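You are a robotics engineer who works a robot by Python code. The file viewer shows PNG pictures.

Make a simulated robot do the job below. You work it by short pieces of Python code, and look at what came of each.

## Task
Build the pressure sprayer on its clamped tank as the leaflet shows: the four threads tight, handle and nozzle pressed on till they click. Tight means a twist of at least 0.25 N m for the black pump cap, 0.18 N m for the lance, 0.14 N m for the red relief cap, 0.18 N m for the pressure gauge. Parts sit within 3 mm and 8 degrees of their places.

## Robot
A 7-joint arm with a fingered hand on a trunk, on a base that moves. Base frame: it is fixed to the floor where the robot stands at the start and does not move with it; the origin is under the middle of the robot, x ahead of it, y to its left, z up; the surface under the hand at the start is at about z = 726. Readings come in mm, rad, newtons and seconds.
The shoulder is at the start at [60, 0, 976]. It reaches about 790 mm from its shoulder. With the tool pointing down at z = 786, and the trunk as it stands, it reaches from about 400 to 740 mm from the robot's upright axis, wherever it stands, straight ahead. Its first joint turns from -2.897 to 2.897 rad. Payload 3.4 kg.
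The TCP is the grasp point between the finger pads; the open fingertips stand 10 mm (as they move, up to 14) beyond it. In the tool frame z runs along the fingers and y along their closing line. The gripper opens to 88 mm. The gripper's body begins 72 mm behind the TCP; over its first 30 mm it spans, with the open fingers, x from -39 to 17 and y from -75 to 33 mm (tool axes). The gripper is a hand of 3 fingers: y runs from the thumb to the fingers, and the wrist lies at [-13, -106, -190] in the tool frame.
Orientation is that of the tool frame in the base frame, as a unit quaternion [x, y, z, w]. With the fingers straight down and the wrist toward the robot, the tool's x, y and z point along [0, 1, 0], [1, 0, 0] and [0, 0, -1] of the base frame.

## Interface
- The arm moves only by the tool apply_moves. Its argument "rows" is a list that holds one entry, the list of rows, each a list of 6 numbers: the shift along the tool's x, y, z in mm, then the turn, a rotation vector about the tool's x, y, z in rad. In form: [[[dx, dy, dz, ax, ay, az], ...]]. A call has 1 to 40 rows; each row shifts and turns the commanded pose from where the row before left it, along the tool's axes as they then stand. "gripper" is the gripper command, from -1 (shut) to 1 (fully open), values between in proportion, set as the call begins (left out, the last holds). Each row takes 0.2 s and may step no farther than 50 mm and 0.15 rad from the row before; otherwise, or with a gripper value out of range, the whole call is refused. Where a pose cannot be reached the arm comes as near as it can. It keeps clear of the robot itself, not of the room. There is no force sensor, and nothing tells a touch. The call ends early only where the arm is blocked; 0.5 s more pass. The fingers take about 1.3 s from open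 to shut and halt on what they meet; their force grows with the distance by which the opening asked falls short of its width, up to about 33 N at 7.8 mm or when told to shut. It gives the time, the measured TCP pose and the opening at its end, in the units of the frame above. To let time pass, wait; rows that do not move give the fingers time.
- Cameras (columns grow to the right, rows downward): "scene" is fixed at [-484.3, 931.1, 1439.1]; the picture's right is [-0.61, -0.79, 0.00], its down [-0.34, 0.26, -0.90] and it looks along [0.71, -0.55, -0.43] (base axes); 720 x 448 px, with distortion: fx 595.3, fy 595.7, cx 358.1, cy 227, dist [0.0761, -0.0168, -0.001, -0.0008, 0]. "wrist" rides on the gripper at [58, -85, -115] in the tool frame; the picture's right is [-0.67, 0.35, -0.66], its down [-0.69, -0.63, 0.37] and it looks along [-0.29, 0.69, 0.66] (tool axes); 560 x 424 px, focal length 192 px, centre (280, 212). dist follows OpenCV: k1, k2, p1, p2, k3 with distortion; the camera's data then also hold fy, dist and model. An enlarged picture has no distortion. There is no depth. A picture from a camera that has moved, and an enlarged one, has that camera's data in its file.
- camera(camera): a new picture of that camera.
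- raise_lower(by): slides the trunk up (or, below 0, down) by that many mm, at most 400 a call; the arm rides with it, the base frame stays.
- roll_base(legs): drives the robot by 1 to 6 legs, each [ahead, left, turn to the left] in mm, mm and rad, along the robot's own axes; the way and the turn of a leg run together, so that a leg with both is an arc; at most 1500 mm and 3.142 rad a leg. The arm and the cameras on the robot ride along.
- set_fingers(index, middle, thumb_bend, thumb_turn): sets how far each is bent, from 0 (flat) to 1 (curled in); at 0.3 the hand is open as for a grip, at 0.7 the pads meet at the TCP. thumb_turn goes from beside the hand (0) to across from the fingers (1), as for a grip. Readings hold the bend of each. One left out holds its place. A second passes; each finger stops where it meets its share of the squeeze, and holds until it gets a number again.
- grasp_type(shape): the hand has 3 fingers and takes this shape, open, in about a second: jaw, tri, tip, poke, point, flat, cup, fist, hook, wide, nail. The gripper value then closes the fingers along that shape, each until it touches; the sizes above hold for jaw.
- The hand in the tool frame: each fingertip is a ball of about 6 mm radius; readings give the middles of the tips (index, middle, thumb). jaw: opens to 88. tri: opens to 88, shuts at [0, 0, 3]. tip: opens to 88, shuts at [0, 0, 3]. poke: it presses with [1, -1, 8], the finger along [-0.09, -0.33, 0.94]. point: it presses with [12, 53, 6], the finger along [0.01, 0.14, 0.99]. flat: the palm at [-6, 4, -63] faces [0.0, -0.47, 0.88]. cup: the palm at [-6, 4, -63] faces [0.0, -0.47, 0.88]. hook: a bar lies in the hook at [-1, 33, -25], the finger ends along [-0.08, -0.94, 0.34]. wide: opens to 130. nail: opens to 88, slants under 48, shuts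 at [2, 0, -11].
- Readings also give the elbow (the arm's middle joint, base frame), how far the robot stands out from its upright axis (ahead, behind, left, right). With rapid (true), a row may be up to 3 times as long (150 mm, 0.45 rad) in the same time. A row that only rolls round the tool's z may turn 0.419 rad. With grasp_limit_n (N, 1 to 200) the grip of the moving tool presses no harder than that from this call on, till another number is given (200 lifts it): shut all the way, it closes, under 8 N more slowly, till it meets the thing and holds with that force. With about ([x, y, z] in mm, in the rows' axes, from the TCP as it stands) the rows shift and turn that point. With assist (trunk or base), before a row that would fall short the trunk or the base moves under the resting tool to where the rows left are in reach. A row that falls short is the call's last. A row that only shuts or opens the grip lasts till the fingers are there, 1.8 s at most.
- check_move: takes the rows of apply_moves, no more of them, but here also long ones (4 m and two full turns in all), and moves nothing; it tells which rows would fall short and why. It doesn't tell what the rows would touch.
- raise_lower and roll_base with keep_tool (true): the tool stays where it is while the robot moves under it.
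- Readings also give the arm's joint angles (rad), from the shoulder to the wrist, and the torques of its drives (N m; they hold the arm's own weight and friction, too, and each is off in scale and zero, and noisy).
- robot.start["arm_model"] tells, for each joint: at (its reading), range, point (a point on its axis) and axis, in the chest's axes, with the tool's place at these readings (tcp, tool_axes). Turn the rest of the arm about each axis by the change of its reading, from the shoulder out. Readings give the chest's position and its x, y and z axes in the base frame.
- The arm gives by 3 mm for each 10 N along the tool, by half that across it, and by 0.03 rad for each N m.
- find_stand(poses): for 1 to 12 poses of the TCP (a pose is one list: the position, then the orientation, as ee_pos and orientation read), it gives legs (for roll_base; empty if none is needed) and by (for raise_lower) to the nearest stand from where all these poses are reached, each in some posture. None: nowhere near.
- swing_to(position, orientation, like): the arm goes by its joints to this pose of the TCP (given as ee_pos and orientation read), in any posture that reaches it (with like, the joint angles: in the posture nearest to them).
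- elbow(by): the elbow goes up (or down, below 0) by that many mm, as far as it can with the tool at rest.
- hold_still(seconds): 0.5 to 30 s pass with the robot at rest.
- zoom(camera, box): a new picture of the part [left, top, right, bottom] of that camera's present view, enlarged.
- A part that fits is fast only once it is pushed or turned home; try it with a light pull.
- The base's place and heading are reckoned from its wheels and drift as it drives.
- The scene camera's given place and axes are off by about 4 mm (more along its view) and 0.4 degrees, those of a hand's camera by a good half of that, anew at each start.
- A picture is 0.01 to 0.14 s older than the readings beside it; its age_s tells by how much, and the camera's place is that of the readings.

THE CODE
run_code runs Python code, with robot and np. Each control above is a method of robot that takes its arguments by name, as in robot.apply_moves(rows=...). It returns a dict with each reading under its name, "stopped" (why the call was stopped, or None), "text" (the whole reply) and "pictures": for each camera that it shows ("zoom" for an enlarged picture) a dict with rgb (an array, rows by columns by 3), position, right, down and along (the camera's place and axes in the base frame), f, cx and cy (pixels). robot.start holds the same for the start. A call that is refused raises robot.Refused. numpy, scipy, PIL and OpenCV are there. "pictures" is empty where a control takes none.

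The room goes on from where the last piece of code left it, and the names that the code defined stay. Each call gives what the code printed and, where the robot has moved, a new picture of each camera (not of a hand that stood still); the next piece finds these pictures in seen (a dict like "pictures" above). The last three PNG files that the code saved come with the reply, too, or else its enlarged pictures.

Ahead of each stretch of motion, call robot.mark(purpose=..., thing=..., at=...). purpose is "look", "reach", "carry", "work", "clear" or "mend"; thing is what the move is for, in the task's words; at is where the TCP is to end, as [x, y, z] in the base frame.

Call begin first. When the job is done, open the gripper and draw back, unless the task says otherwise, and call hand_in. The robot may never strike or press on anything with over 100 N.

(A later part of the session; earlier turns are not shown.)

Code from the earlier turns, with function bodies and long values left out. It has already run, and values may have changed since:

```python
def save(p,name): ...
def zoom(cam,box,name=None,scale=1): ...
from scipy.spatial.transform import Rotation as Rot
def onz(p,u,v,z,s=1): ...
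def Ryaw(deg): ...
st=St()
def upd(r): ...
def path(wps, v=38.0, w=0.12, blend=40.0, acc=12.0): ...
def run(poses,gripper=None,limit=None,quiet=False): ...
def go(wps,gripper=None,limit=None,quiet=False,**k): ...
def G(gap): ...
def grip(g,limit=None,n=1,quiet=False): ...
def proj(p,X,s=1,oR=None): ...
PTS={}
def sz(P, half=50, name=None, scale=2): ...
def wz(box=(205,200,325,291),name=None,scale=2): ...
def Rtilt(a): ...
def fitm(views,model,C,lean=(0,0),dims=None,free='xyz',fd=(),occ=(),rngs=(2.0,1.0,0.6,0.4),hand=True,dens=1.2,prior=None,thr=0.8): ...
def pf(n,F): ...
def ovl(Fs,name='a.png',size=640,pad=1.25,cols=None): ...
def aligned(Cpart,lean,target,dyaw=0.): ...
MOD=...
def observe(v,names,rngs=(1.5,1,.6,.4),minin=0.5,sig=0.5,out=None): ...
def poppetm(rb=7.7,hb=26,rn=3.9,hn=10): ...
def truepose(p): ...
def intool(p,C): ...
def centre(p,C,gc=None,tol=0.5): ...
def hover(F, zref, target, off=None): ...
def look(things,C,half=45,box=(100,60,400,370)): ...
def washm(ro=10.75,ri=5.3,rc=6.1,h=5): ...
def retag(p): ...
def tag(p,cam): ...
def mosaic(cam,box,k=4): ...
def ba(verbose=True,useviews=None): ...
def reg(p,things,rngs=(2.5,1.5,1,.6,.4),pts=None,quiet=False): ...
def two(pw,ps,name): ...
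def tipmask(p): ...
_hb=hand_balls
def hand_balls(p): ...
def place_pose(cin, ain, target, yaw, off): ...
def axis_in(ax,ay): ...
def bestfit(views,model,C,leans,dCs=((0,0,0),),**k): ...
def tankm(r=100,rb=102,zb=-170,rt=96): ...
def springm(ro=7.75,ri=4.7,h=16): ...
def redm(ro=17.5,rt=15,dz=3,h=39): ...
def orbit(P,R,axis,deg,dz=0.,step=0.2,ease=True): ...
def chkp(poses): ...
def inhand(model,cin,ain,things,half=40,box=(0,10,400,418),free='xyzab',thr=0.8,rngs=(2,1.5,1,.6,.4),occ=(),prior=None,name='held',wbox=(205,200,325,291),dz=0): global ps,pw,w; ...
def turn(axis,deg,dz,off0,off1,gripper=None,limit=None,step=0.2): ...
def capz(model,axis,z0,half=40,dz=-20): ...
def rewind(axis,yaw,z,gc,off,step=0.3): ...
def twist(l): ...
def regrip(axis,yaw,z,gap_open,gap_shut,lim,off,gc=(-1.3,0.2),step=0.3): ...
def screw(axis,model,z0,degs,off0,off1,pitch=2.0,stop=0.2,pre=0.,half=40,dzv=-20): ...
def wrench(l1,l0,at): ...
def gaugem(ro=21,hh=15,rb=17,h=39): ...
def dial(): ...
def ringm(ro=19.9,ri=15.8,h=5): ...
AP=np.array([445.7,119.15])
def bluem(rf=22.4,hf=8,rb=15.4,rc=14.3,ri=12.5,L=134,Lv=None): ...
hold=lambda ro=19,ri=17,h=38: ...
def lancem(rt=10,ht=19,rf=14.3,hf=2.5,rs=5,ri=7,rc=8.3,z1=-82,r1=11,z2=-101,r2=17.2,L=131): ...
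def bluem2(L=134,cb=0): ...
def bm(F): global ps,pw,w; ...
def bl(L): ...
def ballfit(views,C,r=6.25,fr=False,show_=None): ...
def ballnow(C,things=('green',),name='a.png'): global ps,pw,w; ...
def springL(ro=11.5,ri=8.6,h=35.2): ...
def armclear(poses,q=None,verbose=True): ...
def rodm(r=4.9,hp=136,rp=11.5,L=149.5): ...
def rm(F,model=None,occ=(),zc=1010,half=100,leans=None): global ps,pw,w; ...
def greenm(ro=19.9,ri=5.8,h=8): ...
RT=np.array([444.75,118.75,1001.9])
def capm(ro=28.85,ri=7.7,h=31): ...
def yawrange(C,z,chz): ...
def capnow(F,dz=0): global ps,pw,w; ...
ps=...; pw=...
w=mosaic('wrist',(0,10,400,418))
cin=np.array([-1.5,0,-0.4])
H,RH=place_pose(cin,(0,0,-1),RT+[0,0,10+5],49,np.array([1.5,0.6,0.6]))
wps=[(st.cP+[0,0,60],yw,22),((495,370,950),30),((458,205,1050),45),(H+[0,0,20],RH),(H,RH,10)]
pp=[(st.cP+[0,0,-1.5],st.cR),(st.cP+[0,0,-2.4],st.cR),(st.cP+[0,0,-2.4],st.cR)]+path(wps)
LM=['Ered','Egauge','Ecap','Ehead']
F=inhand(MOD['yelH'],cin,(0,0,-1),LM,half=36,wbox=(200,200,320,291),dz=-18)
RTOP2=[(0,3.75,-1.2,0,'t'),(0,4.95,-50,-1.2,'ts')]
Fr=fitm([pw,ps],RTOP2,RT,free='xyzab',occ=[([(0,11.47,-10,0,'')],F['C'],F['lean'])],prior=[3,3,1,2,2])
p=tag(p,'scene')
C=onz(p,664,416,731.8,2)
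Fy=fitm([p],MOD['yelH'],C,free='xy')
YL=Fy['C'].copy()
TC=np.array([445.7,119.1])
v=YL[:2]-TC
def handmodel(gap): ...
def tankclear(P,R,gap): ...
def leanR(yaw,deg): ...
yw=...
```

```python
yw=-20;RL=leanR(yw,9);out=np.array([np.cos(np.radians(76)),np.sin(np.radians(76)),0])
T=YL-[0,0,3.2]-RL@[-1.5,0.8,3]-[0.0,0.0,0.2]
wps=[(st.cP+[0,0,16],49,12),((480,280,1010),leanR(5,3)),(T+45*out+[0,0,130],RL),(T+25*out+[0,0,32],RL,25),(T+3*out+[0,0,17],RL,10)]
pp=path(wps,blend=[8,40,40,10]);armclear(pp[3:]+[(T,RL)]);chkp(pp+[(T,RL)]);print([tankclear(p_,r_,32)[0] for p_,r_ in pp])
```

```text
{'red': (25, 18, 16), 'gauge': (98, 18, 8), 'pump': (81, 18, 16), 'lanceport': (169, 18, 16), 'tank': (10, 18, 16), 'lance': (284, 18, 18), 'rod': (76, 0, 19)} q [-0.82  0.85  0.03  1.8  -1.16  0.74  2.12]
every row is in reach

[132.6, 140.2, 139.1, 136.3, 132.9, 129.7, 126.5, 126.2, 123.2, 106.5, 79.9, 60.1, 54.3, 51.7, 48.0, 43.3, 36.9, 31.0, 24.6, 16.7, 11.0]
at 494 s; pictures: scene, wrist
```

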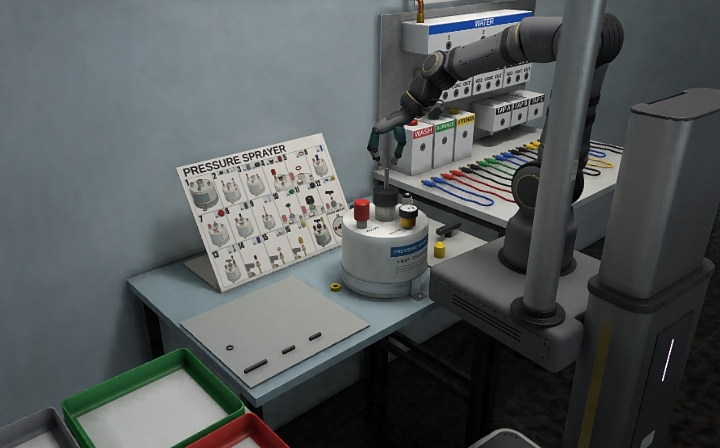

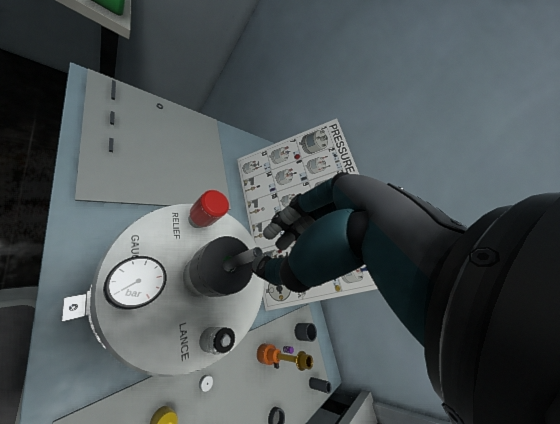

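```python
wps=[(st.cP+[0,0,16],49,12),((480,280,1010),leanR(5,3)),(T+45*out+[0,0,130],RL),(T+25*out+[0,0,40],RL,25),(T+9*out+[0,0,18],RL,10)]
robot.mark(purpose='mend',thing='yellow bumper ring',at=T.tolist())
go(wps,blend=[8,40,40,10],gripper=G(31))
PTS['yellow']=YL.copy();MOD['yellow']=MOD['yelH']
w=mosaic('wrist',(0,10,400,418));reg(w,['yellow']);save(w,'b.png');print(intool(w,YL))
ps=sz(st.P+[-30,10,70],115,'a.png');print(st.r['elbow'])
```

```text
t=498.4 P [477.8 251.3 749.6] yaw -19.9 lean [3.19 8.38] | cmd-P [ 0.48  0.35 -0.47] rot [-0.05 -0.14 -0.14] | gap 31.6 stopped None
    q [-0.38  0.91  0.56  1.79 -1.46  1.06  2.15] tq [-0.12, -6.77, 1.98, -2.75, -0.27, 0.32, 0.04] chest [58.3, 0.1, 1031.6] tips [[4.6, 20.9, 3.3], [-8.9, 22.0, 2.8], [-0.3, -22.0, 1.8]]
reg ['yellow 0.93'] res 0.0 true-ee [0.27 0.06 0.34] true-cmd [-0.21 -0.29  0.82] [0.04 0.25 0.13]
[-7.58  1.89 19.57]
[321.6, 99.9, 1168.1]
at 498 s; pictures: scene, wrist, b.png, a.png
```

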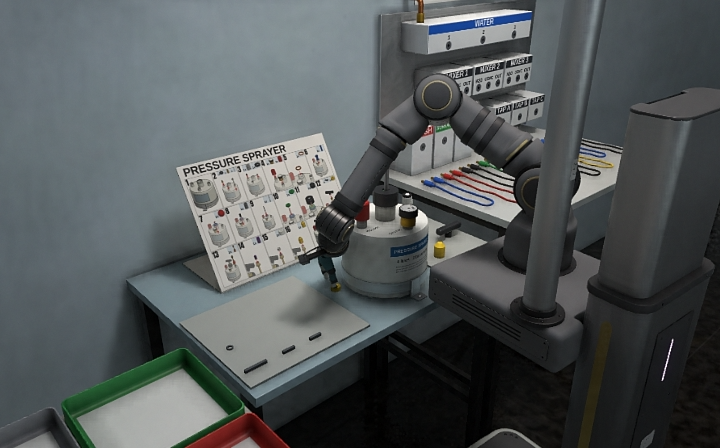

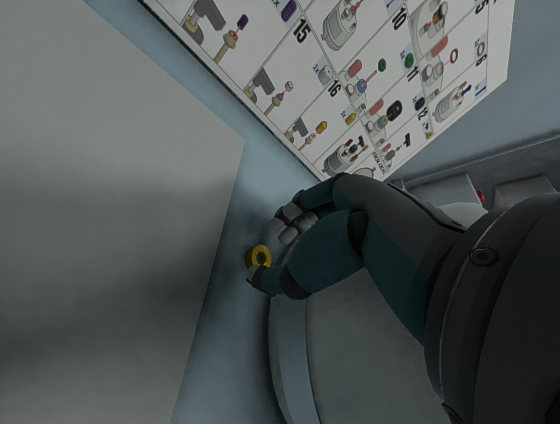

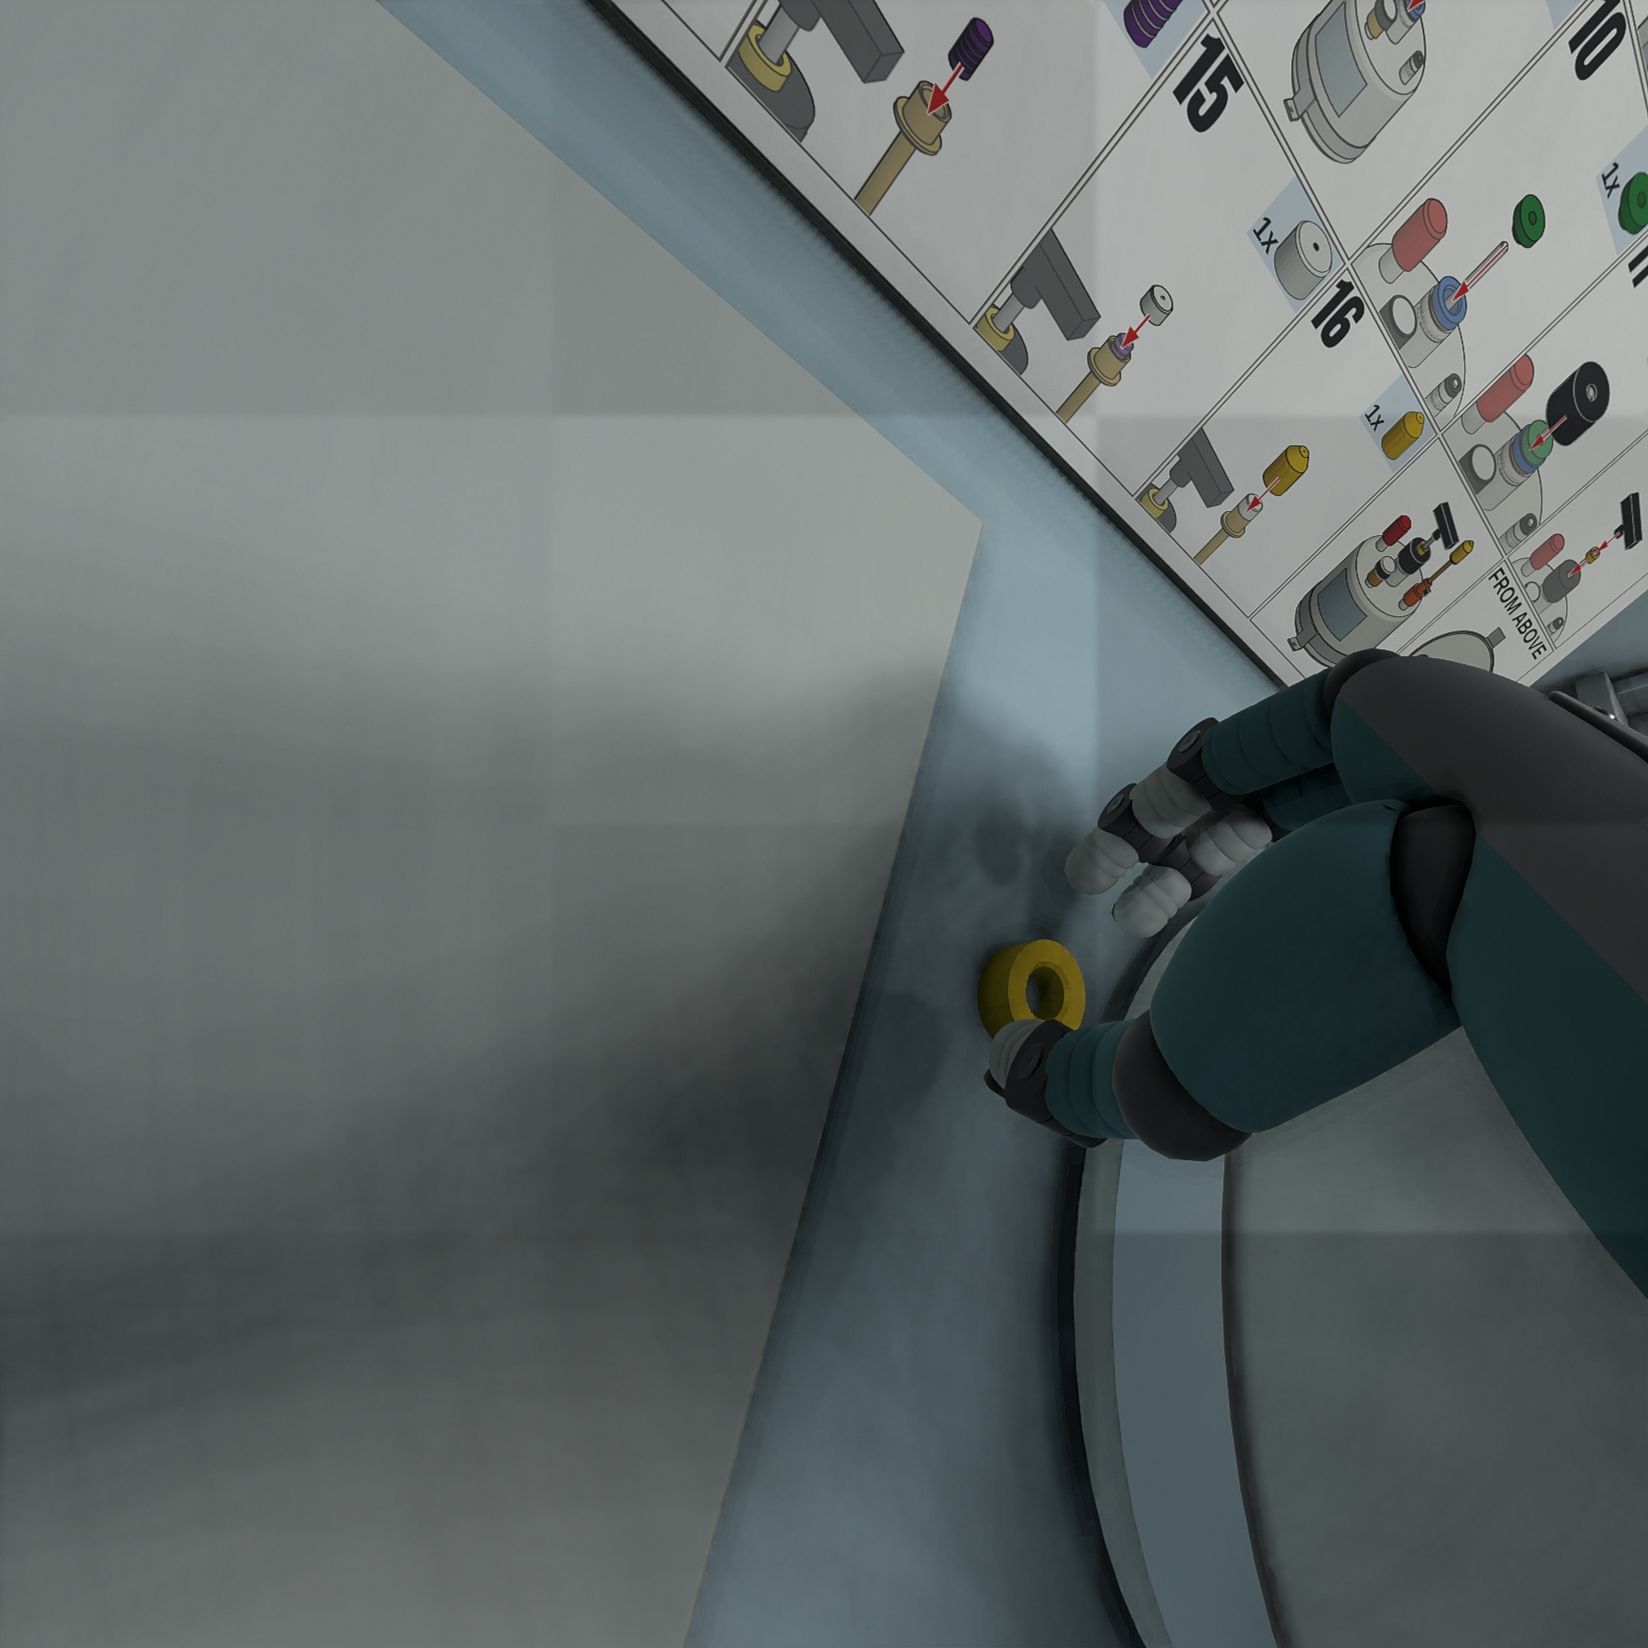

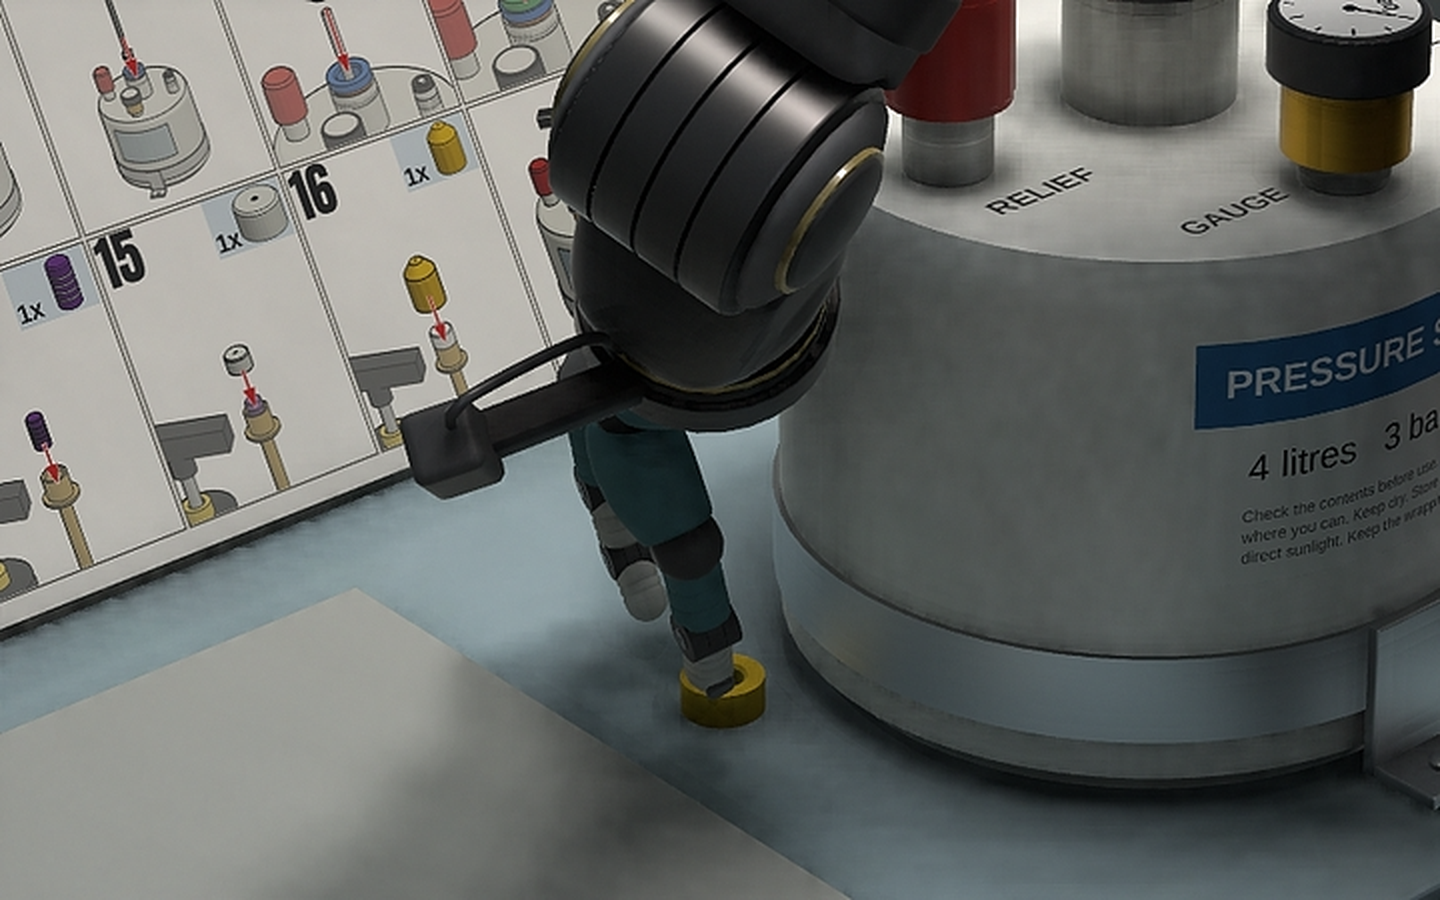

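```python
P,R=truepose(w);d=(YL-[0,0,2.9])-(P+R@[-1.5,0.8,3.0]);print(d)
go([(st.cP+d+[0,0,9],RL,6),(st.cP+d,RL,4)],blend=3,quiet=True)
grip(G(17.5),limit=6)
go([(st.cP+22*out+[0,0,0.6],RL,6)])
Y2=YL+22*out
ps=sz(Y2-[0,0,4],24);Fy=fitm([ps],MOD['yelH'],Y2,free='xy',rngs=(3,2,1,.6,.4));pf('yellow',Fy)
pw=wz((215,205,315,281));two(pw,ps,'a.png')
```

```text
[ -1.96  -8.44 -18.31]
 t=501.0 P [476.  243.3 730.6] yaw -19.9 lean [3.19 8.38] | cmd-P [ 0.31 -0.09  0.21] rot [-0.05 -0.14 -0.14] | gap 20.3 stopped None
    q [-0.38  0.94  0.53  1.8  -1.51  1.03  2.2 ] tq [0.17, -6.9, 2.07, -2.84, -0.22, 0.39, 0.05] chest [58.3, 0.1, 1031.6] tips [[5.6, 13.7, 3.0], [-9.3, 14.6, 2.9], [0.3, -15.4, 1.5]]
 t=502.3 P [480.5 263.9 732.8] yaw -19.9 lean [3.19 8.38] | cmd-P [ 1.14  0.65 -1.39] rot [-0.05 -0.14 -0.14] | gap 19.4 stopped None
    q [-0.42  0.98  0.54  1.71 -1.47  1.06  2.16] tq [-0.08, -6.94, 2.28, -3.32, -0.22, 0.4, 0.01] chest [58.3, 0.1, 1031.6] tips [[5.6, 13.7, 3.0], [-10.3, 14.2, 3.0], [0.3, -15.4, 1.5]]
yellow C [483.42 261.71 731.8 ] lean [0. 0.] {} inl [0.45]
at 502 s; pictures: scene, wrist, a.png
```

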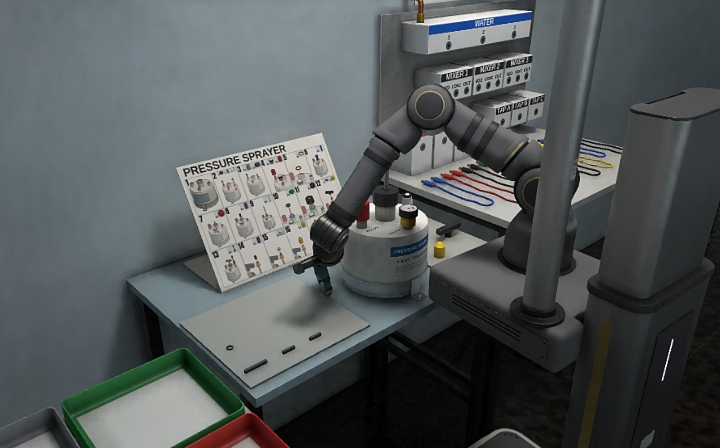

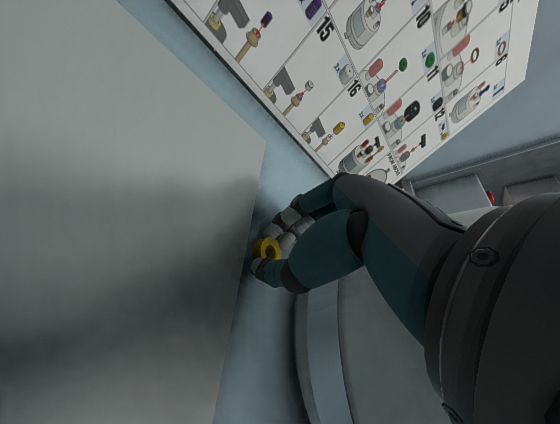

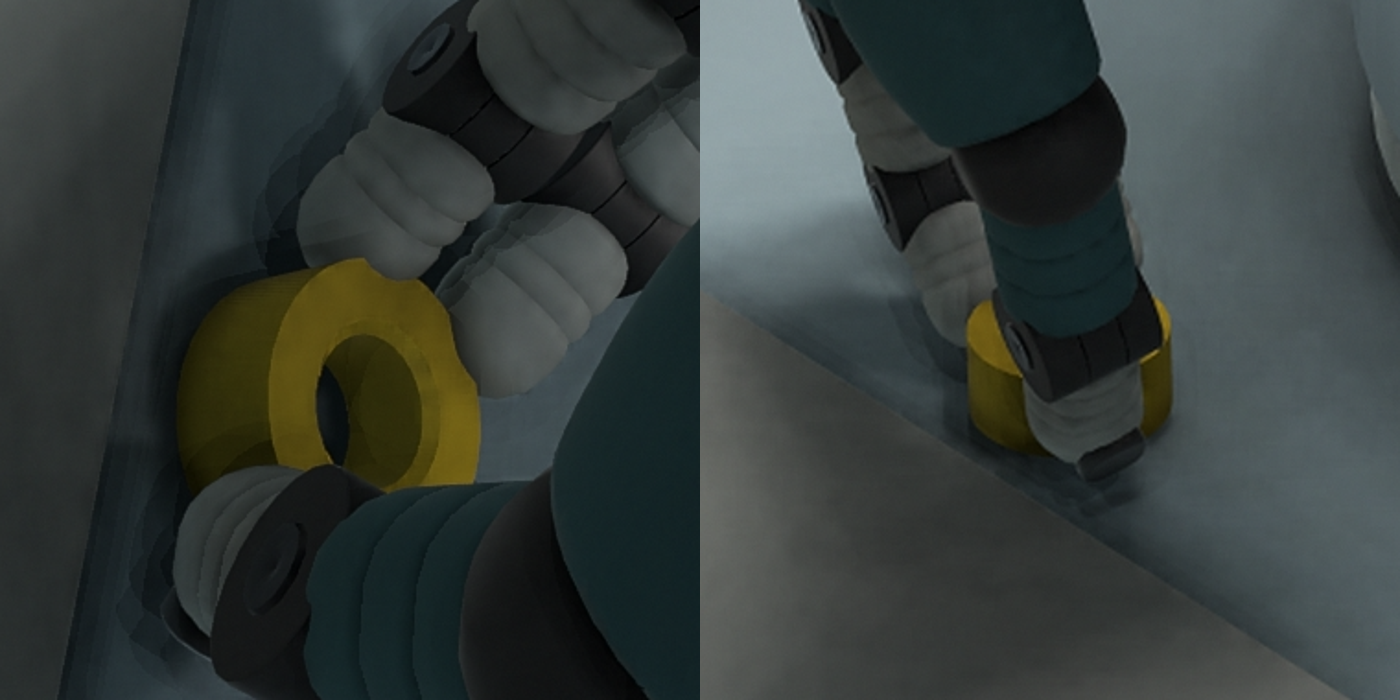

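```python
grip(G(28),quiet=True)
w=mosaic('wrist',(0,10,400,418));reg(w,[],pts={});pw=wz((215,205,315,281));pw['dv']=w['dv'];ps=sz(Y2-[0,0,4],24)
Fy=fitm([pw,ps],MOD['yelH'],np.r_[482,262.3,731.8],free='xyz',rngs=(3,2,1,.6,.4));pf('yellow',Fy);ci=intool(pw,Fy['C']);print(ci)
Yc=st.cP+st.cR@ci   # the ring's top in terms of my commanded pose
R1=Ryaw(-14);P1=Yc-R1@[-1.5,0.8,-1.2];print(P1-st.cP,tankclear(P1,R1,28))
go([(P1+[0,0,1.5],R1,5),(P1,R1,2)],blend=0.5)
w=mosaic('wrist',(0,10,400,418));reg(w,[],pts={});pw=wz((215,205,315,281));pw['dv']=w['dv'];ps=sz(Y2-[0,0,4],24)
Fy=fitm([pw,ps],MOD['yelH'],Fy['C'],free='xyz',rngs=(3,2,1,.6,.4));pf('yellow',Fy);ci=intool(pw,Fy['C']);print(ci);ovl([Fy],'a.png',pad=2)
```

```text
reg [] res -1.0 true-ee [ 0.72  0.31 -0.61] true-cmd [-0.42 -0.34  0.77] [0.03 0.14 0.17]
yellow C [480.14 260.96 730.66] lean [0. 0.] {} inl [0.96, 0.92]
[-3.14  0.09  2.05]
[-1.5  -1.6  -2.73] (11.1, array([ -13.,  -62., -122.,   38.]))
 t=506.6 P [481.  262.8 730.6] yaw -13.8 lean [0.41 0.03] | cmd-P [-0.87  0.16 -1.92] rot [ 0.03 -0.41 -0.19] | gap 28.2 stopped None
    q [-0.35  0.9   0.53  1.89 -1.7   0.87  2.35] tq [0.69, -6.82, 1.88, -2.35, -0.23, 0.25, 0.04] chest [58.3, -0.0, 1031.1] tips [[5.3, 19.9, 2.9], [-9.6, 19.4, 3.0], [-1.1, -20.3, 2.8]]
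reg [] res -1.0 true-ee [-0.53 -0.05 -0.89] true-cmd [ 0.34 -0.2   1.02] [-0.03  0.42  0.21]
yellow C [479.51 261.31 731.06] lean [0. 0.] {} inl [0.9, 0.92]
[-1.64 -0.6  -1.35]
at 507 s; pictures: scene, wrist, a.png
```

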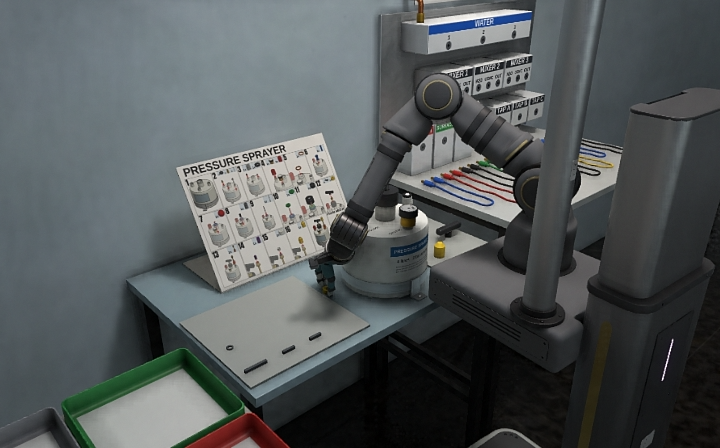

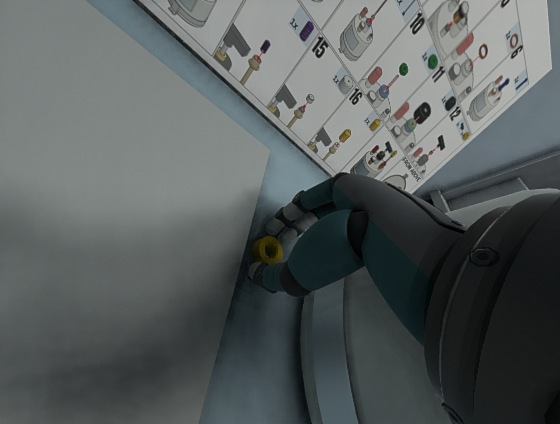

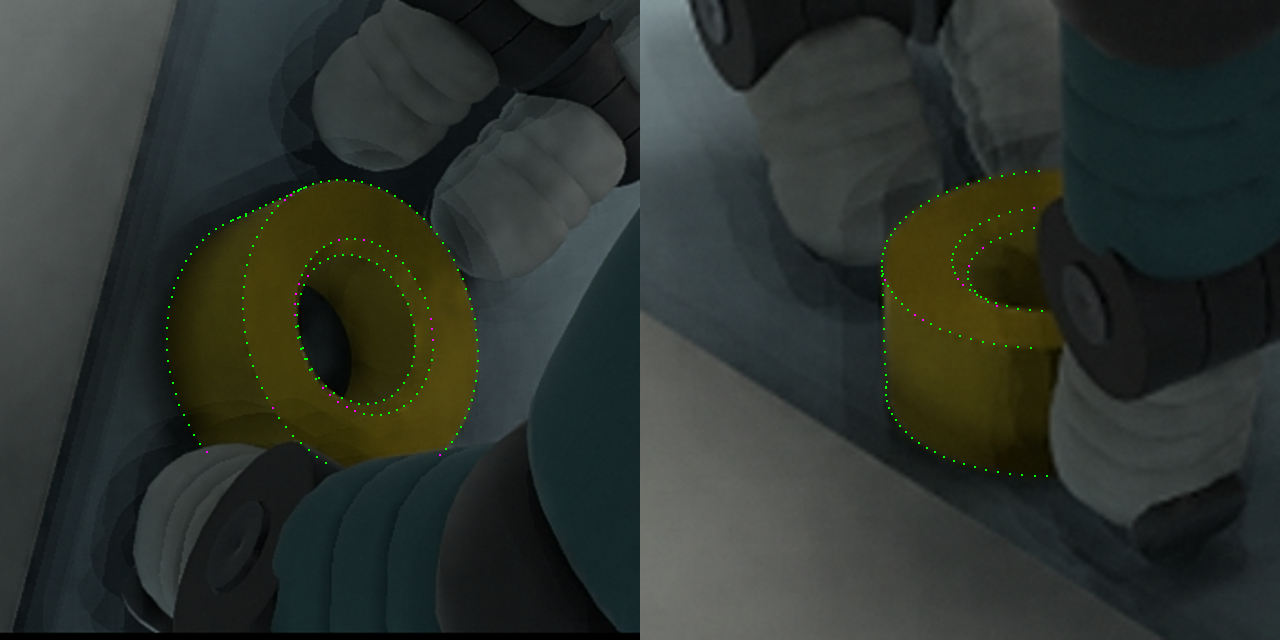

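```python
run([(st.cP+st.cR@[0,-1.2,0],st.cR)],gripper=G(16.9),limit=8,quiet=True);grip(G(16.9),limit=8,quiet=True)
go([(st.cP+[0,0,11]+2*out,st.cR,4)])
def yin(cin,things=()):
    global pw,ps,w
    w=mosaic('wrist',(0,10,400,418));reg(w,list(things),quiet=True);P,R=truepose(w);C=P+R@cin;pw=wz((215,205,315,281));pw['dv']=w['dv'];ps=sz(C-[0,0,4],24)
    F=bestfit([pw,ps],MOD['yelH'],C,[(0,0),(3,0),(-3,0),(0,3),(0,-3)],rngs=(2,1.5,1,.6,.4));F['cin']=intool(pw,F['C']);F['ain']=R.T@F['R'][:,2];pf('yellow',F);print('   in tool',F['cin'],np.degrees(F['ain'][:2]),'t',st.r['time']);return F
F1=yin(np.array([-1.5,0.5,-2]))
upd(robot.hold_still(seconds=2));F=yin(F1['cin']);ovl([F1,F],'a.png',pad=1.8,size=420)
```

```text
t=509.1 P [479.6 265.2 740.3] yaw -13.6 lean [0.57 0.01] | cmd-P [-0.15 -0.01 -0.62] rot [ 0.01 -0.57 -0.35] | gap 20.4 stopped None
    q [-0.34  0.87  0.54  1.9  -1.67  0.87  2.33] tq [0.38, -6.94, 2.21, -3.22, -0.14, 0.41, -0.03] chest [58.3, -0.0, 1031.1] tips [[4.2, 14.8, 4.0], [-9.7, 14.8, 2.7], [1.2, -15.1, 1.8]]
yellow C [480.28 263.04 742.1 ] lean [-0.38 -0.07] {} inl [0.93, 0.21]
   in tool [-1.79  1.22 -1.5 ] [-0.27 -0.81] t 509.1
yellow C [480.02 263.88 742.84] lean [-0.52 -3.47] {} inl [0.81, 0.44]
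   in tool [-1.13  0.8  -2.18] [-3.6  -0.14] t 511.1
at 511 s; pictures: scene, wrist, a.png
```

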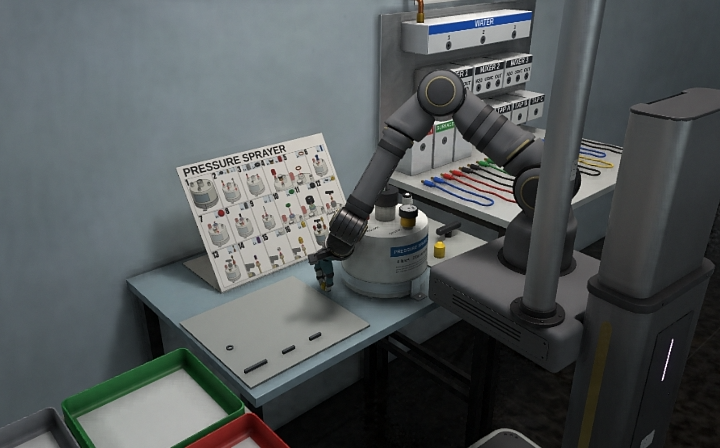

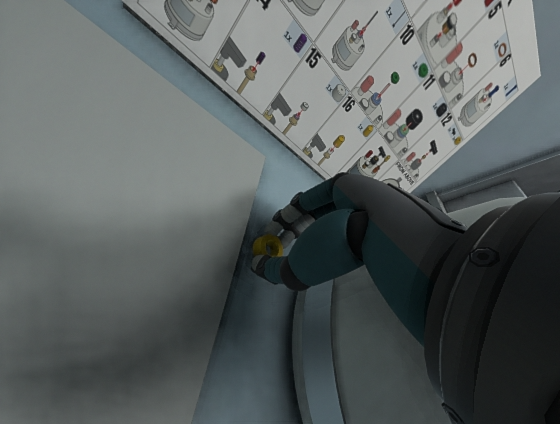

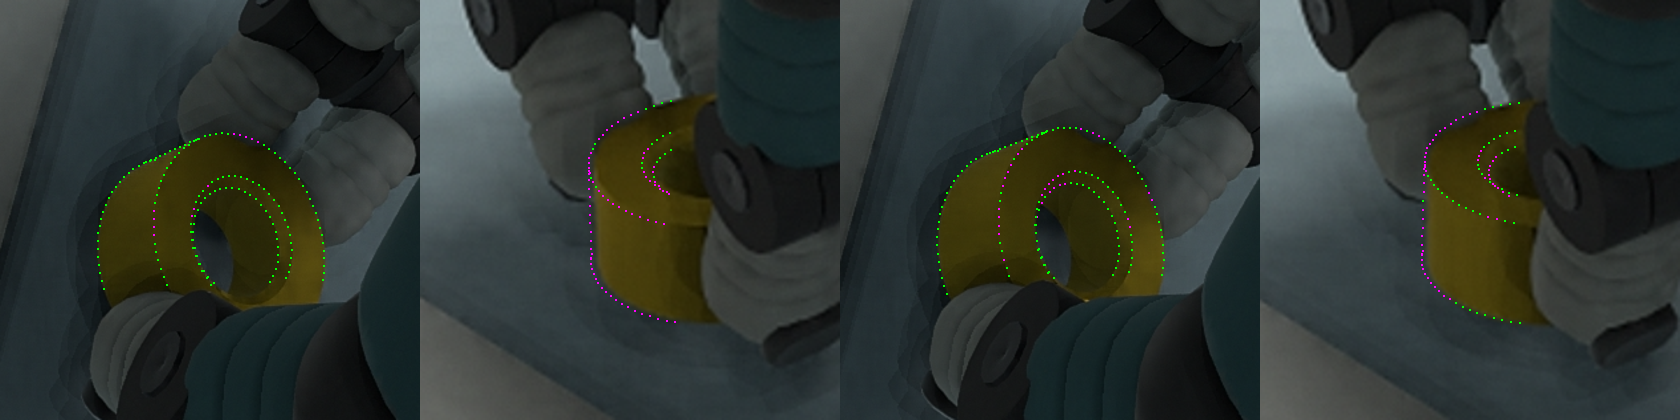

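```python
cin=np.array([-1.4,0.6,-2.0])
H,RH=place_pose(cin,(0,0,-1),RT+[0,0,10+5],49,np.array([1.7,-1.0,0.3]));print(H)
wps=[((488,285,800),-14,25),((485,275,985),0),((458,185,1052),35),(H+[0,0,20],RH),(H,RH,10)]
pp=path(wps);armclear(pp);chkp(pp);print([tankclear(p_,r_,20)[0] for p_,r_ in pp][:12])
robot.mark(purpose='carry',thing='yellow bumper ring',at=[445,118.8,961])
run(pp)
F=yin(cin,LM)
ps=sz(F['C']-[0,0,16],34)
Fr=fitm([pw,ps],RTOP2,RT,free='xy',occ=[([(0,11.47,-10,0,'')],F['C'],F['lean'])],prior=[3,3,1,2,2]);pf('rod',Fr);print('bottom',F['C']-10*F['R'][:,2]);ovl([F],'a.png',pad=2.2)
```

```text
[ 441.6   120.22 1014.6 ]
{'red': (29, 0, 14), 'gauge': (80, 0, 8), 'pump': (83, 0, 8), 'lanceport': (150, 18, 19), 'tank': (17, 0, 14), 'lance': (298, 0, 18), 'rod': (66, 18, 19)} q [-0.18 -0.27 -0.05  2.23  0.6   0.76 -1.08]
every row is in reach

[15.6, 21.4, 33.5, 48.1, 54.4, 53.7, 64.8, 88.8, 107.1, 115.9, 125.5, 138.0]
 t=516.4 P [ 442.8  120.4 1015.2] yaw 49.0 lean [0.25 0.03] | cmd-P [-1.2  -0.18 -0.6 ] rot [ 0.03 -0.25 -0.04] | gap 17.6 stopped None
    q [ 0.05 -0.26  0.14  2.21  0.67  0.8  -1.13] tq [0.14, -1.91, -0.66, -5.73, 0.26, -0.25, 0.02] chest [57.8, 1.3, 1029.8] tips [[4.2, 14.8, 4.0], [-8.5, 15.2, 3.1], [0.3, -13.5, 1.8]]
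yellow C [ 445.49  119.9  1015.26] lean [2.44 0.37] {} inl [0.9, 0.94]
   in tool [-2.04  0.84 -1.27] [-1.48  1.56] t 516.4
rod C [ 444.61  118.69 1001.9 ] lean [0. 0.] {} inl [0.87, 0.7]
bottom [ 445.07  119.83 1005.26]
at 516 s; pictures: scene, wrist, a.png
```

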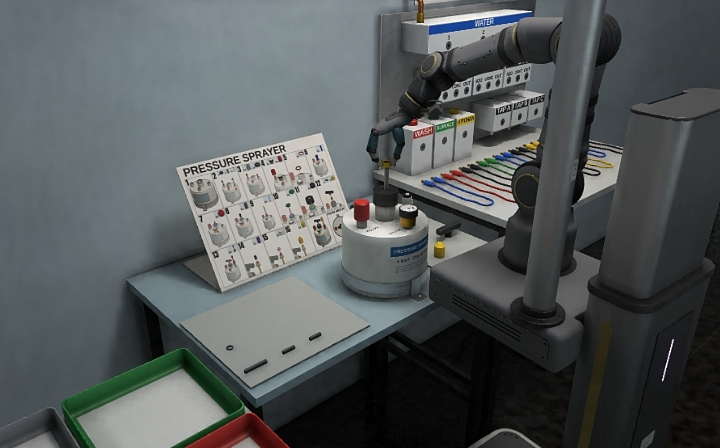

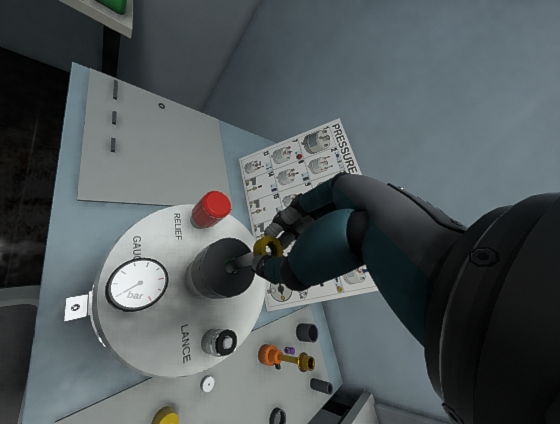

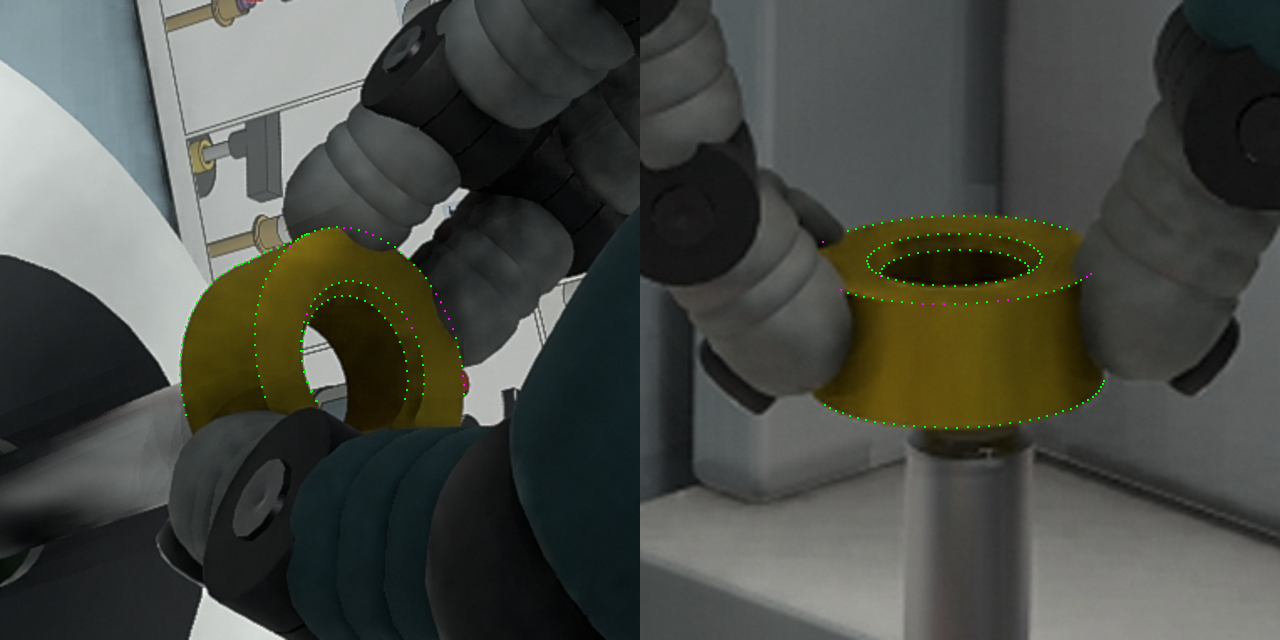

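```python
RT=Fr['C'].copy();Cb=F['C']-10*F['R'][:,2]
P1,R1=aligned(Cb,F['lean']*0.6,RT+[0,0,1.5])
go([(P1,R1,2.5),(P1-[0,0,8],R1,3)],blend=0.3,quiet=True)
F=yin(F['cin'],LM)
if abs(F['cin'][2]+1.3)<1.6 and F['C'][2]<1007.5:
    go([(st.cP+np.r_[RT[:2]+[0.1,0]-F['C'][:2],961.8-F['C'][2]],st.cR,9)])
    p1=wz((205,200,325,291));p2=sz(np.r_[AP,975],45);two(p1,p2,'a.png')
```

```text
yellow C [ 445.3   118.34 1006.17] lean [0.54 1.7 ] {} inl [0.88, 0.98]
   in tool [-1.73  0.98 -1.27] [-0.05  2.29] t 518.3
 t=520.1 P [442.3 116.8 959.6] yaw 49.0 lean [-0.98 -0.  ] | cmd-P [-1.98  2.58  0.67] rot [ 0.22 -0.48 -0.03] | gap 18.3 stopped None
    q [ 0.   -0.2   0.1   2.35  0.82  0.63 -1.35] tq [-0.39, -2.16, -0.4, -4.96, 0.24, -0.23, -0.04] chest [57.9, 1.3, 1029.8] tips [[5.4, 14.4, 2.7], [-8.5, 15.2, 3.1], [0.3, -13.5, 1.8]]
at 520 s; pictures: scene, wrist, a.png
```

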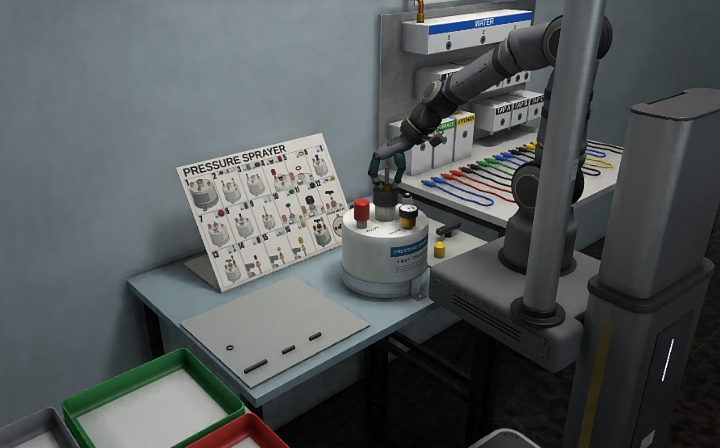

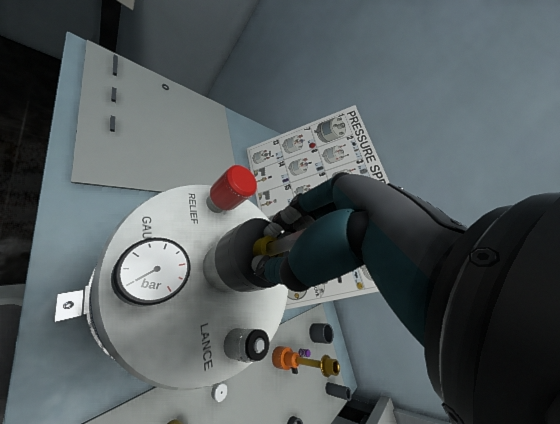

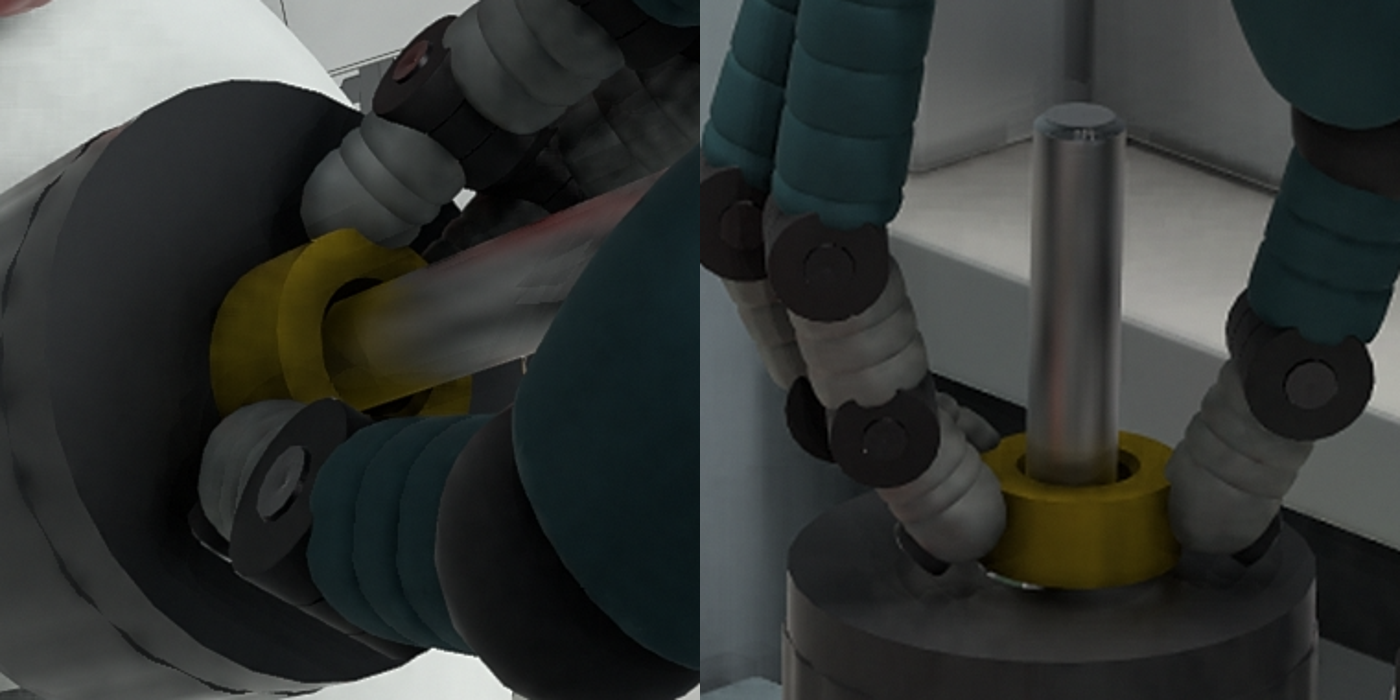

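```python
w=mosaic('wrist',(0,10,400,418));reg(w,['Ered','Egauge','Ehead']);pw=wz((195,195,335,301));pw['dv']=w['dv'];ps=sz(np.r_[AP,970],45)
RODO=[([(0,4.95,-60,0,'')],RT)]
def pumpstate():
    Fy=bestfit([pw,ps],MOD['yelH'],np.r_[444.3,117.6,960.5],[(0,0)],dCs=[(0,0,0),(1,1,-.8)],rngs=(2,1.5,1,.6,.4),occ=RODO);pf('yellow',Fy)
    Fc=fitm([pw,ps],[(0,28.85,-30.9,0,'tsb')],PTS['Ecap'],free='xyz');pf('cap',Fc)
    Fr=fitm([pw,ps],[(0,3.75,-1.2,0,'t'),(0,4.95,-40,-1.2,'ts')],RT,free='xyzab',prior=[2,2,1,1,1]);pf('rod',Fr);return Fy,Fc,Fr
Fy,Fc,Fr=pumpstate();ovl([Fy,Fc,Fr],'b.png',pad=1.1)
e=np.r_[445.7,119.05]-Fy['C'][:2];print(e)
run([(st.cP+np.r_[e*0.5,-0.2],st.cR),(st.cP+np.r_[e,-0.4],st.cR)],quiet=True)
robot.mark(purpose='clear',thing='yellow bumper ring',at=st.cP.tolist())
grip(G(36),limit=20)
w=mosaic('wrist',(0,10,400,418));reg(w,['Ered','Egauge','Ehead']);pw=wz((195,195,335,301));pw['dv']=w['dv'];ps=sz(np.r_[AP,970],45)
Fy,Fc,Fr=pumpstate();ovl([Fy,Fc,Fr],'a.png',pad=1.1)
```

```text
reg ['Ered 0.64', 'Egauge 0.94', 'Ehead 0.73'] res 0.7 true-ee [-0.48  1.54  0.55] true-cmd [ 1.5  -1.04 -0.12] [-0.26  0.48  0.12]
yellow C [443.75 117.55 961.61] lean [0.29 0.23] {} inl [0.88, 0.87]
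cap C [445.83 119.34 949.85] lean [0. 0.] {} inl [0.68, 0.69]
rod C [ 443.93  118.17 1001.99] lean [-0.17  0.24] {} inl [0.45, 0.68]
[1.95 1.5 ]
 t=522.4 P [443.9 120.  959.7] yaw 49.2 lean [-1.35 -0.35] | cmd-P [-1.63  0.88  0.17] rot [-0.13 -0.11 -0.14] | gap 34.5 stopped None
    q [-0.   -0.19  0.1   2.35  0.83  0.62 -1.36] tq [0.16, -2.28, -0.32, -5.29, 0.21, -0.1, 0.02] chest [57.9, 1.3, 1029.8] tips [[4.3, 23.7, 3.0], [-9.4, 24.1, 3.2], [-0.4, -23.4, 3.1]]
reg ['Ered 0.69', 'Egauge 0.94', 'Ehead 0.72'] res 0.8 true-ee [-0.25  0.35 -0.06] true-cmd [ 1.38 -0.53 -0.23] [0.12 0.03 0.14]
yellow C [445.14 119.24 959.84] lean [-0.11  0.11] {} inl [0.96, 0.97]
cap C [445.77 119.51 949.95] lean [0. 0.] {} inl [0.64, 0.73]
rod C [ 444.38  118.85 1001.96] lean [-0.3   0.33] {} inl [0.43, 0.8]
at 522 s; pictures: scene, wrist, b.png, a.png
```

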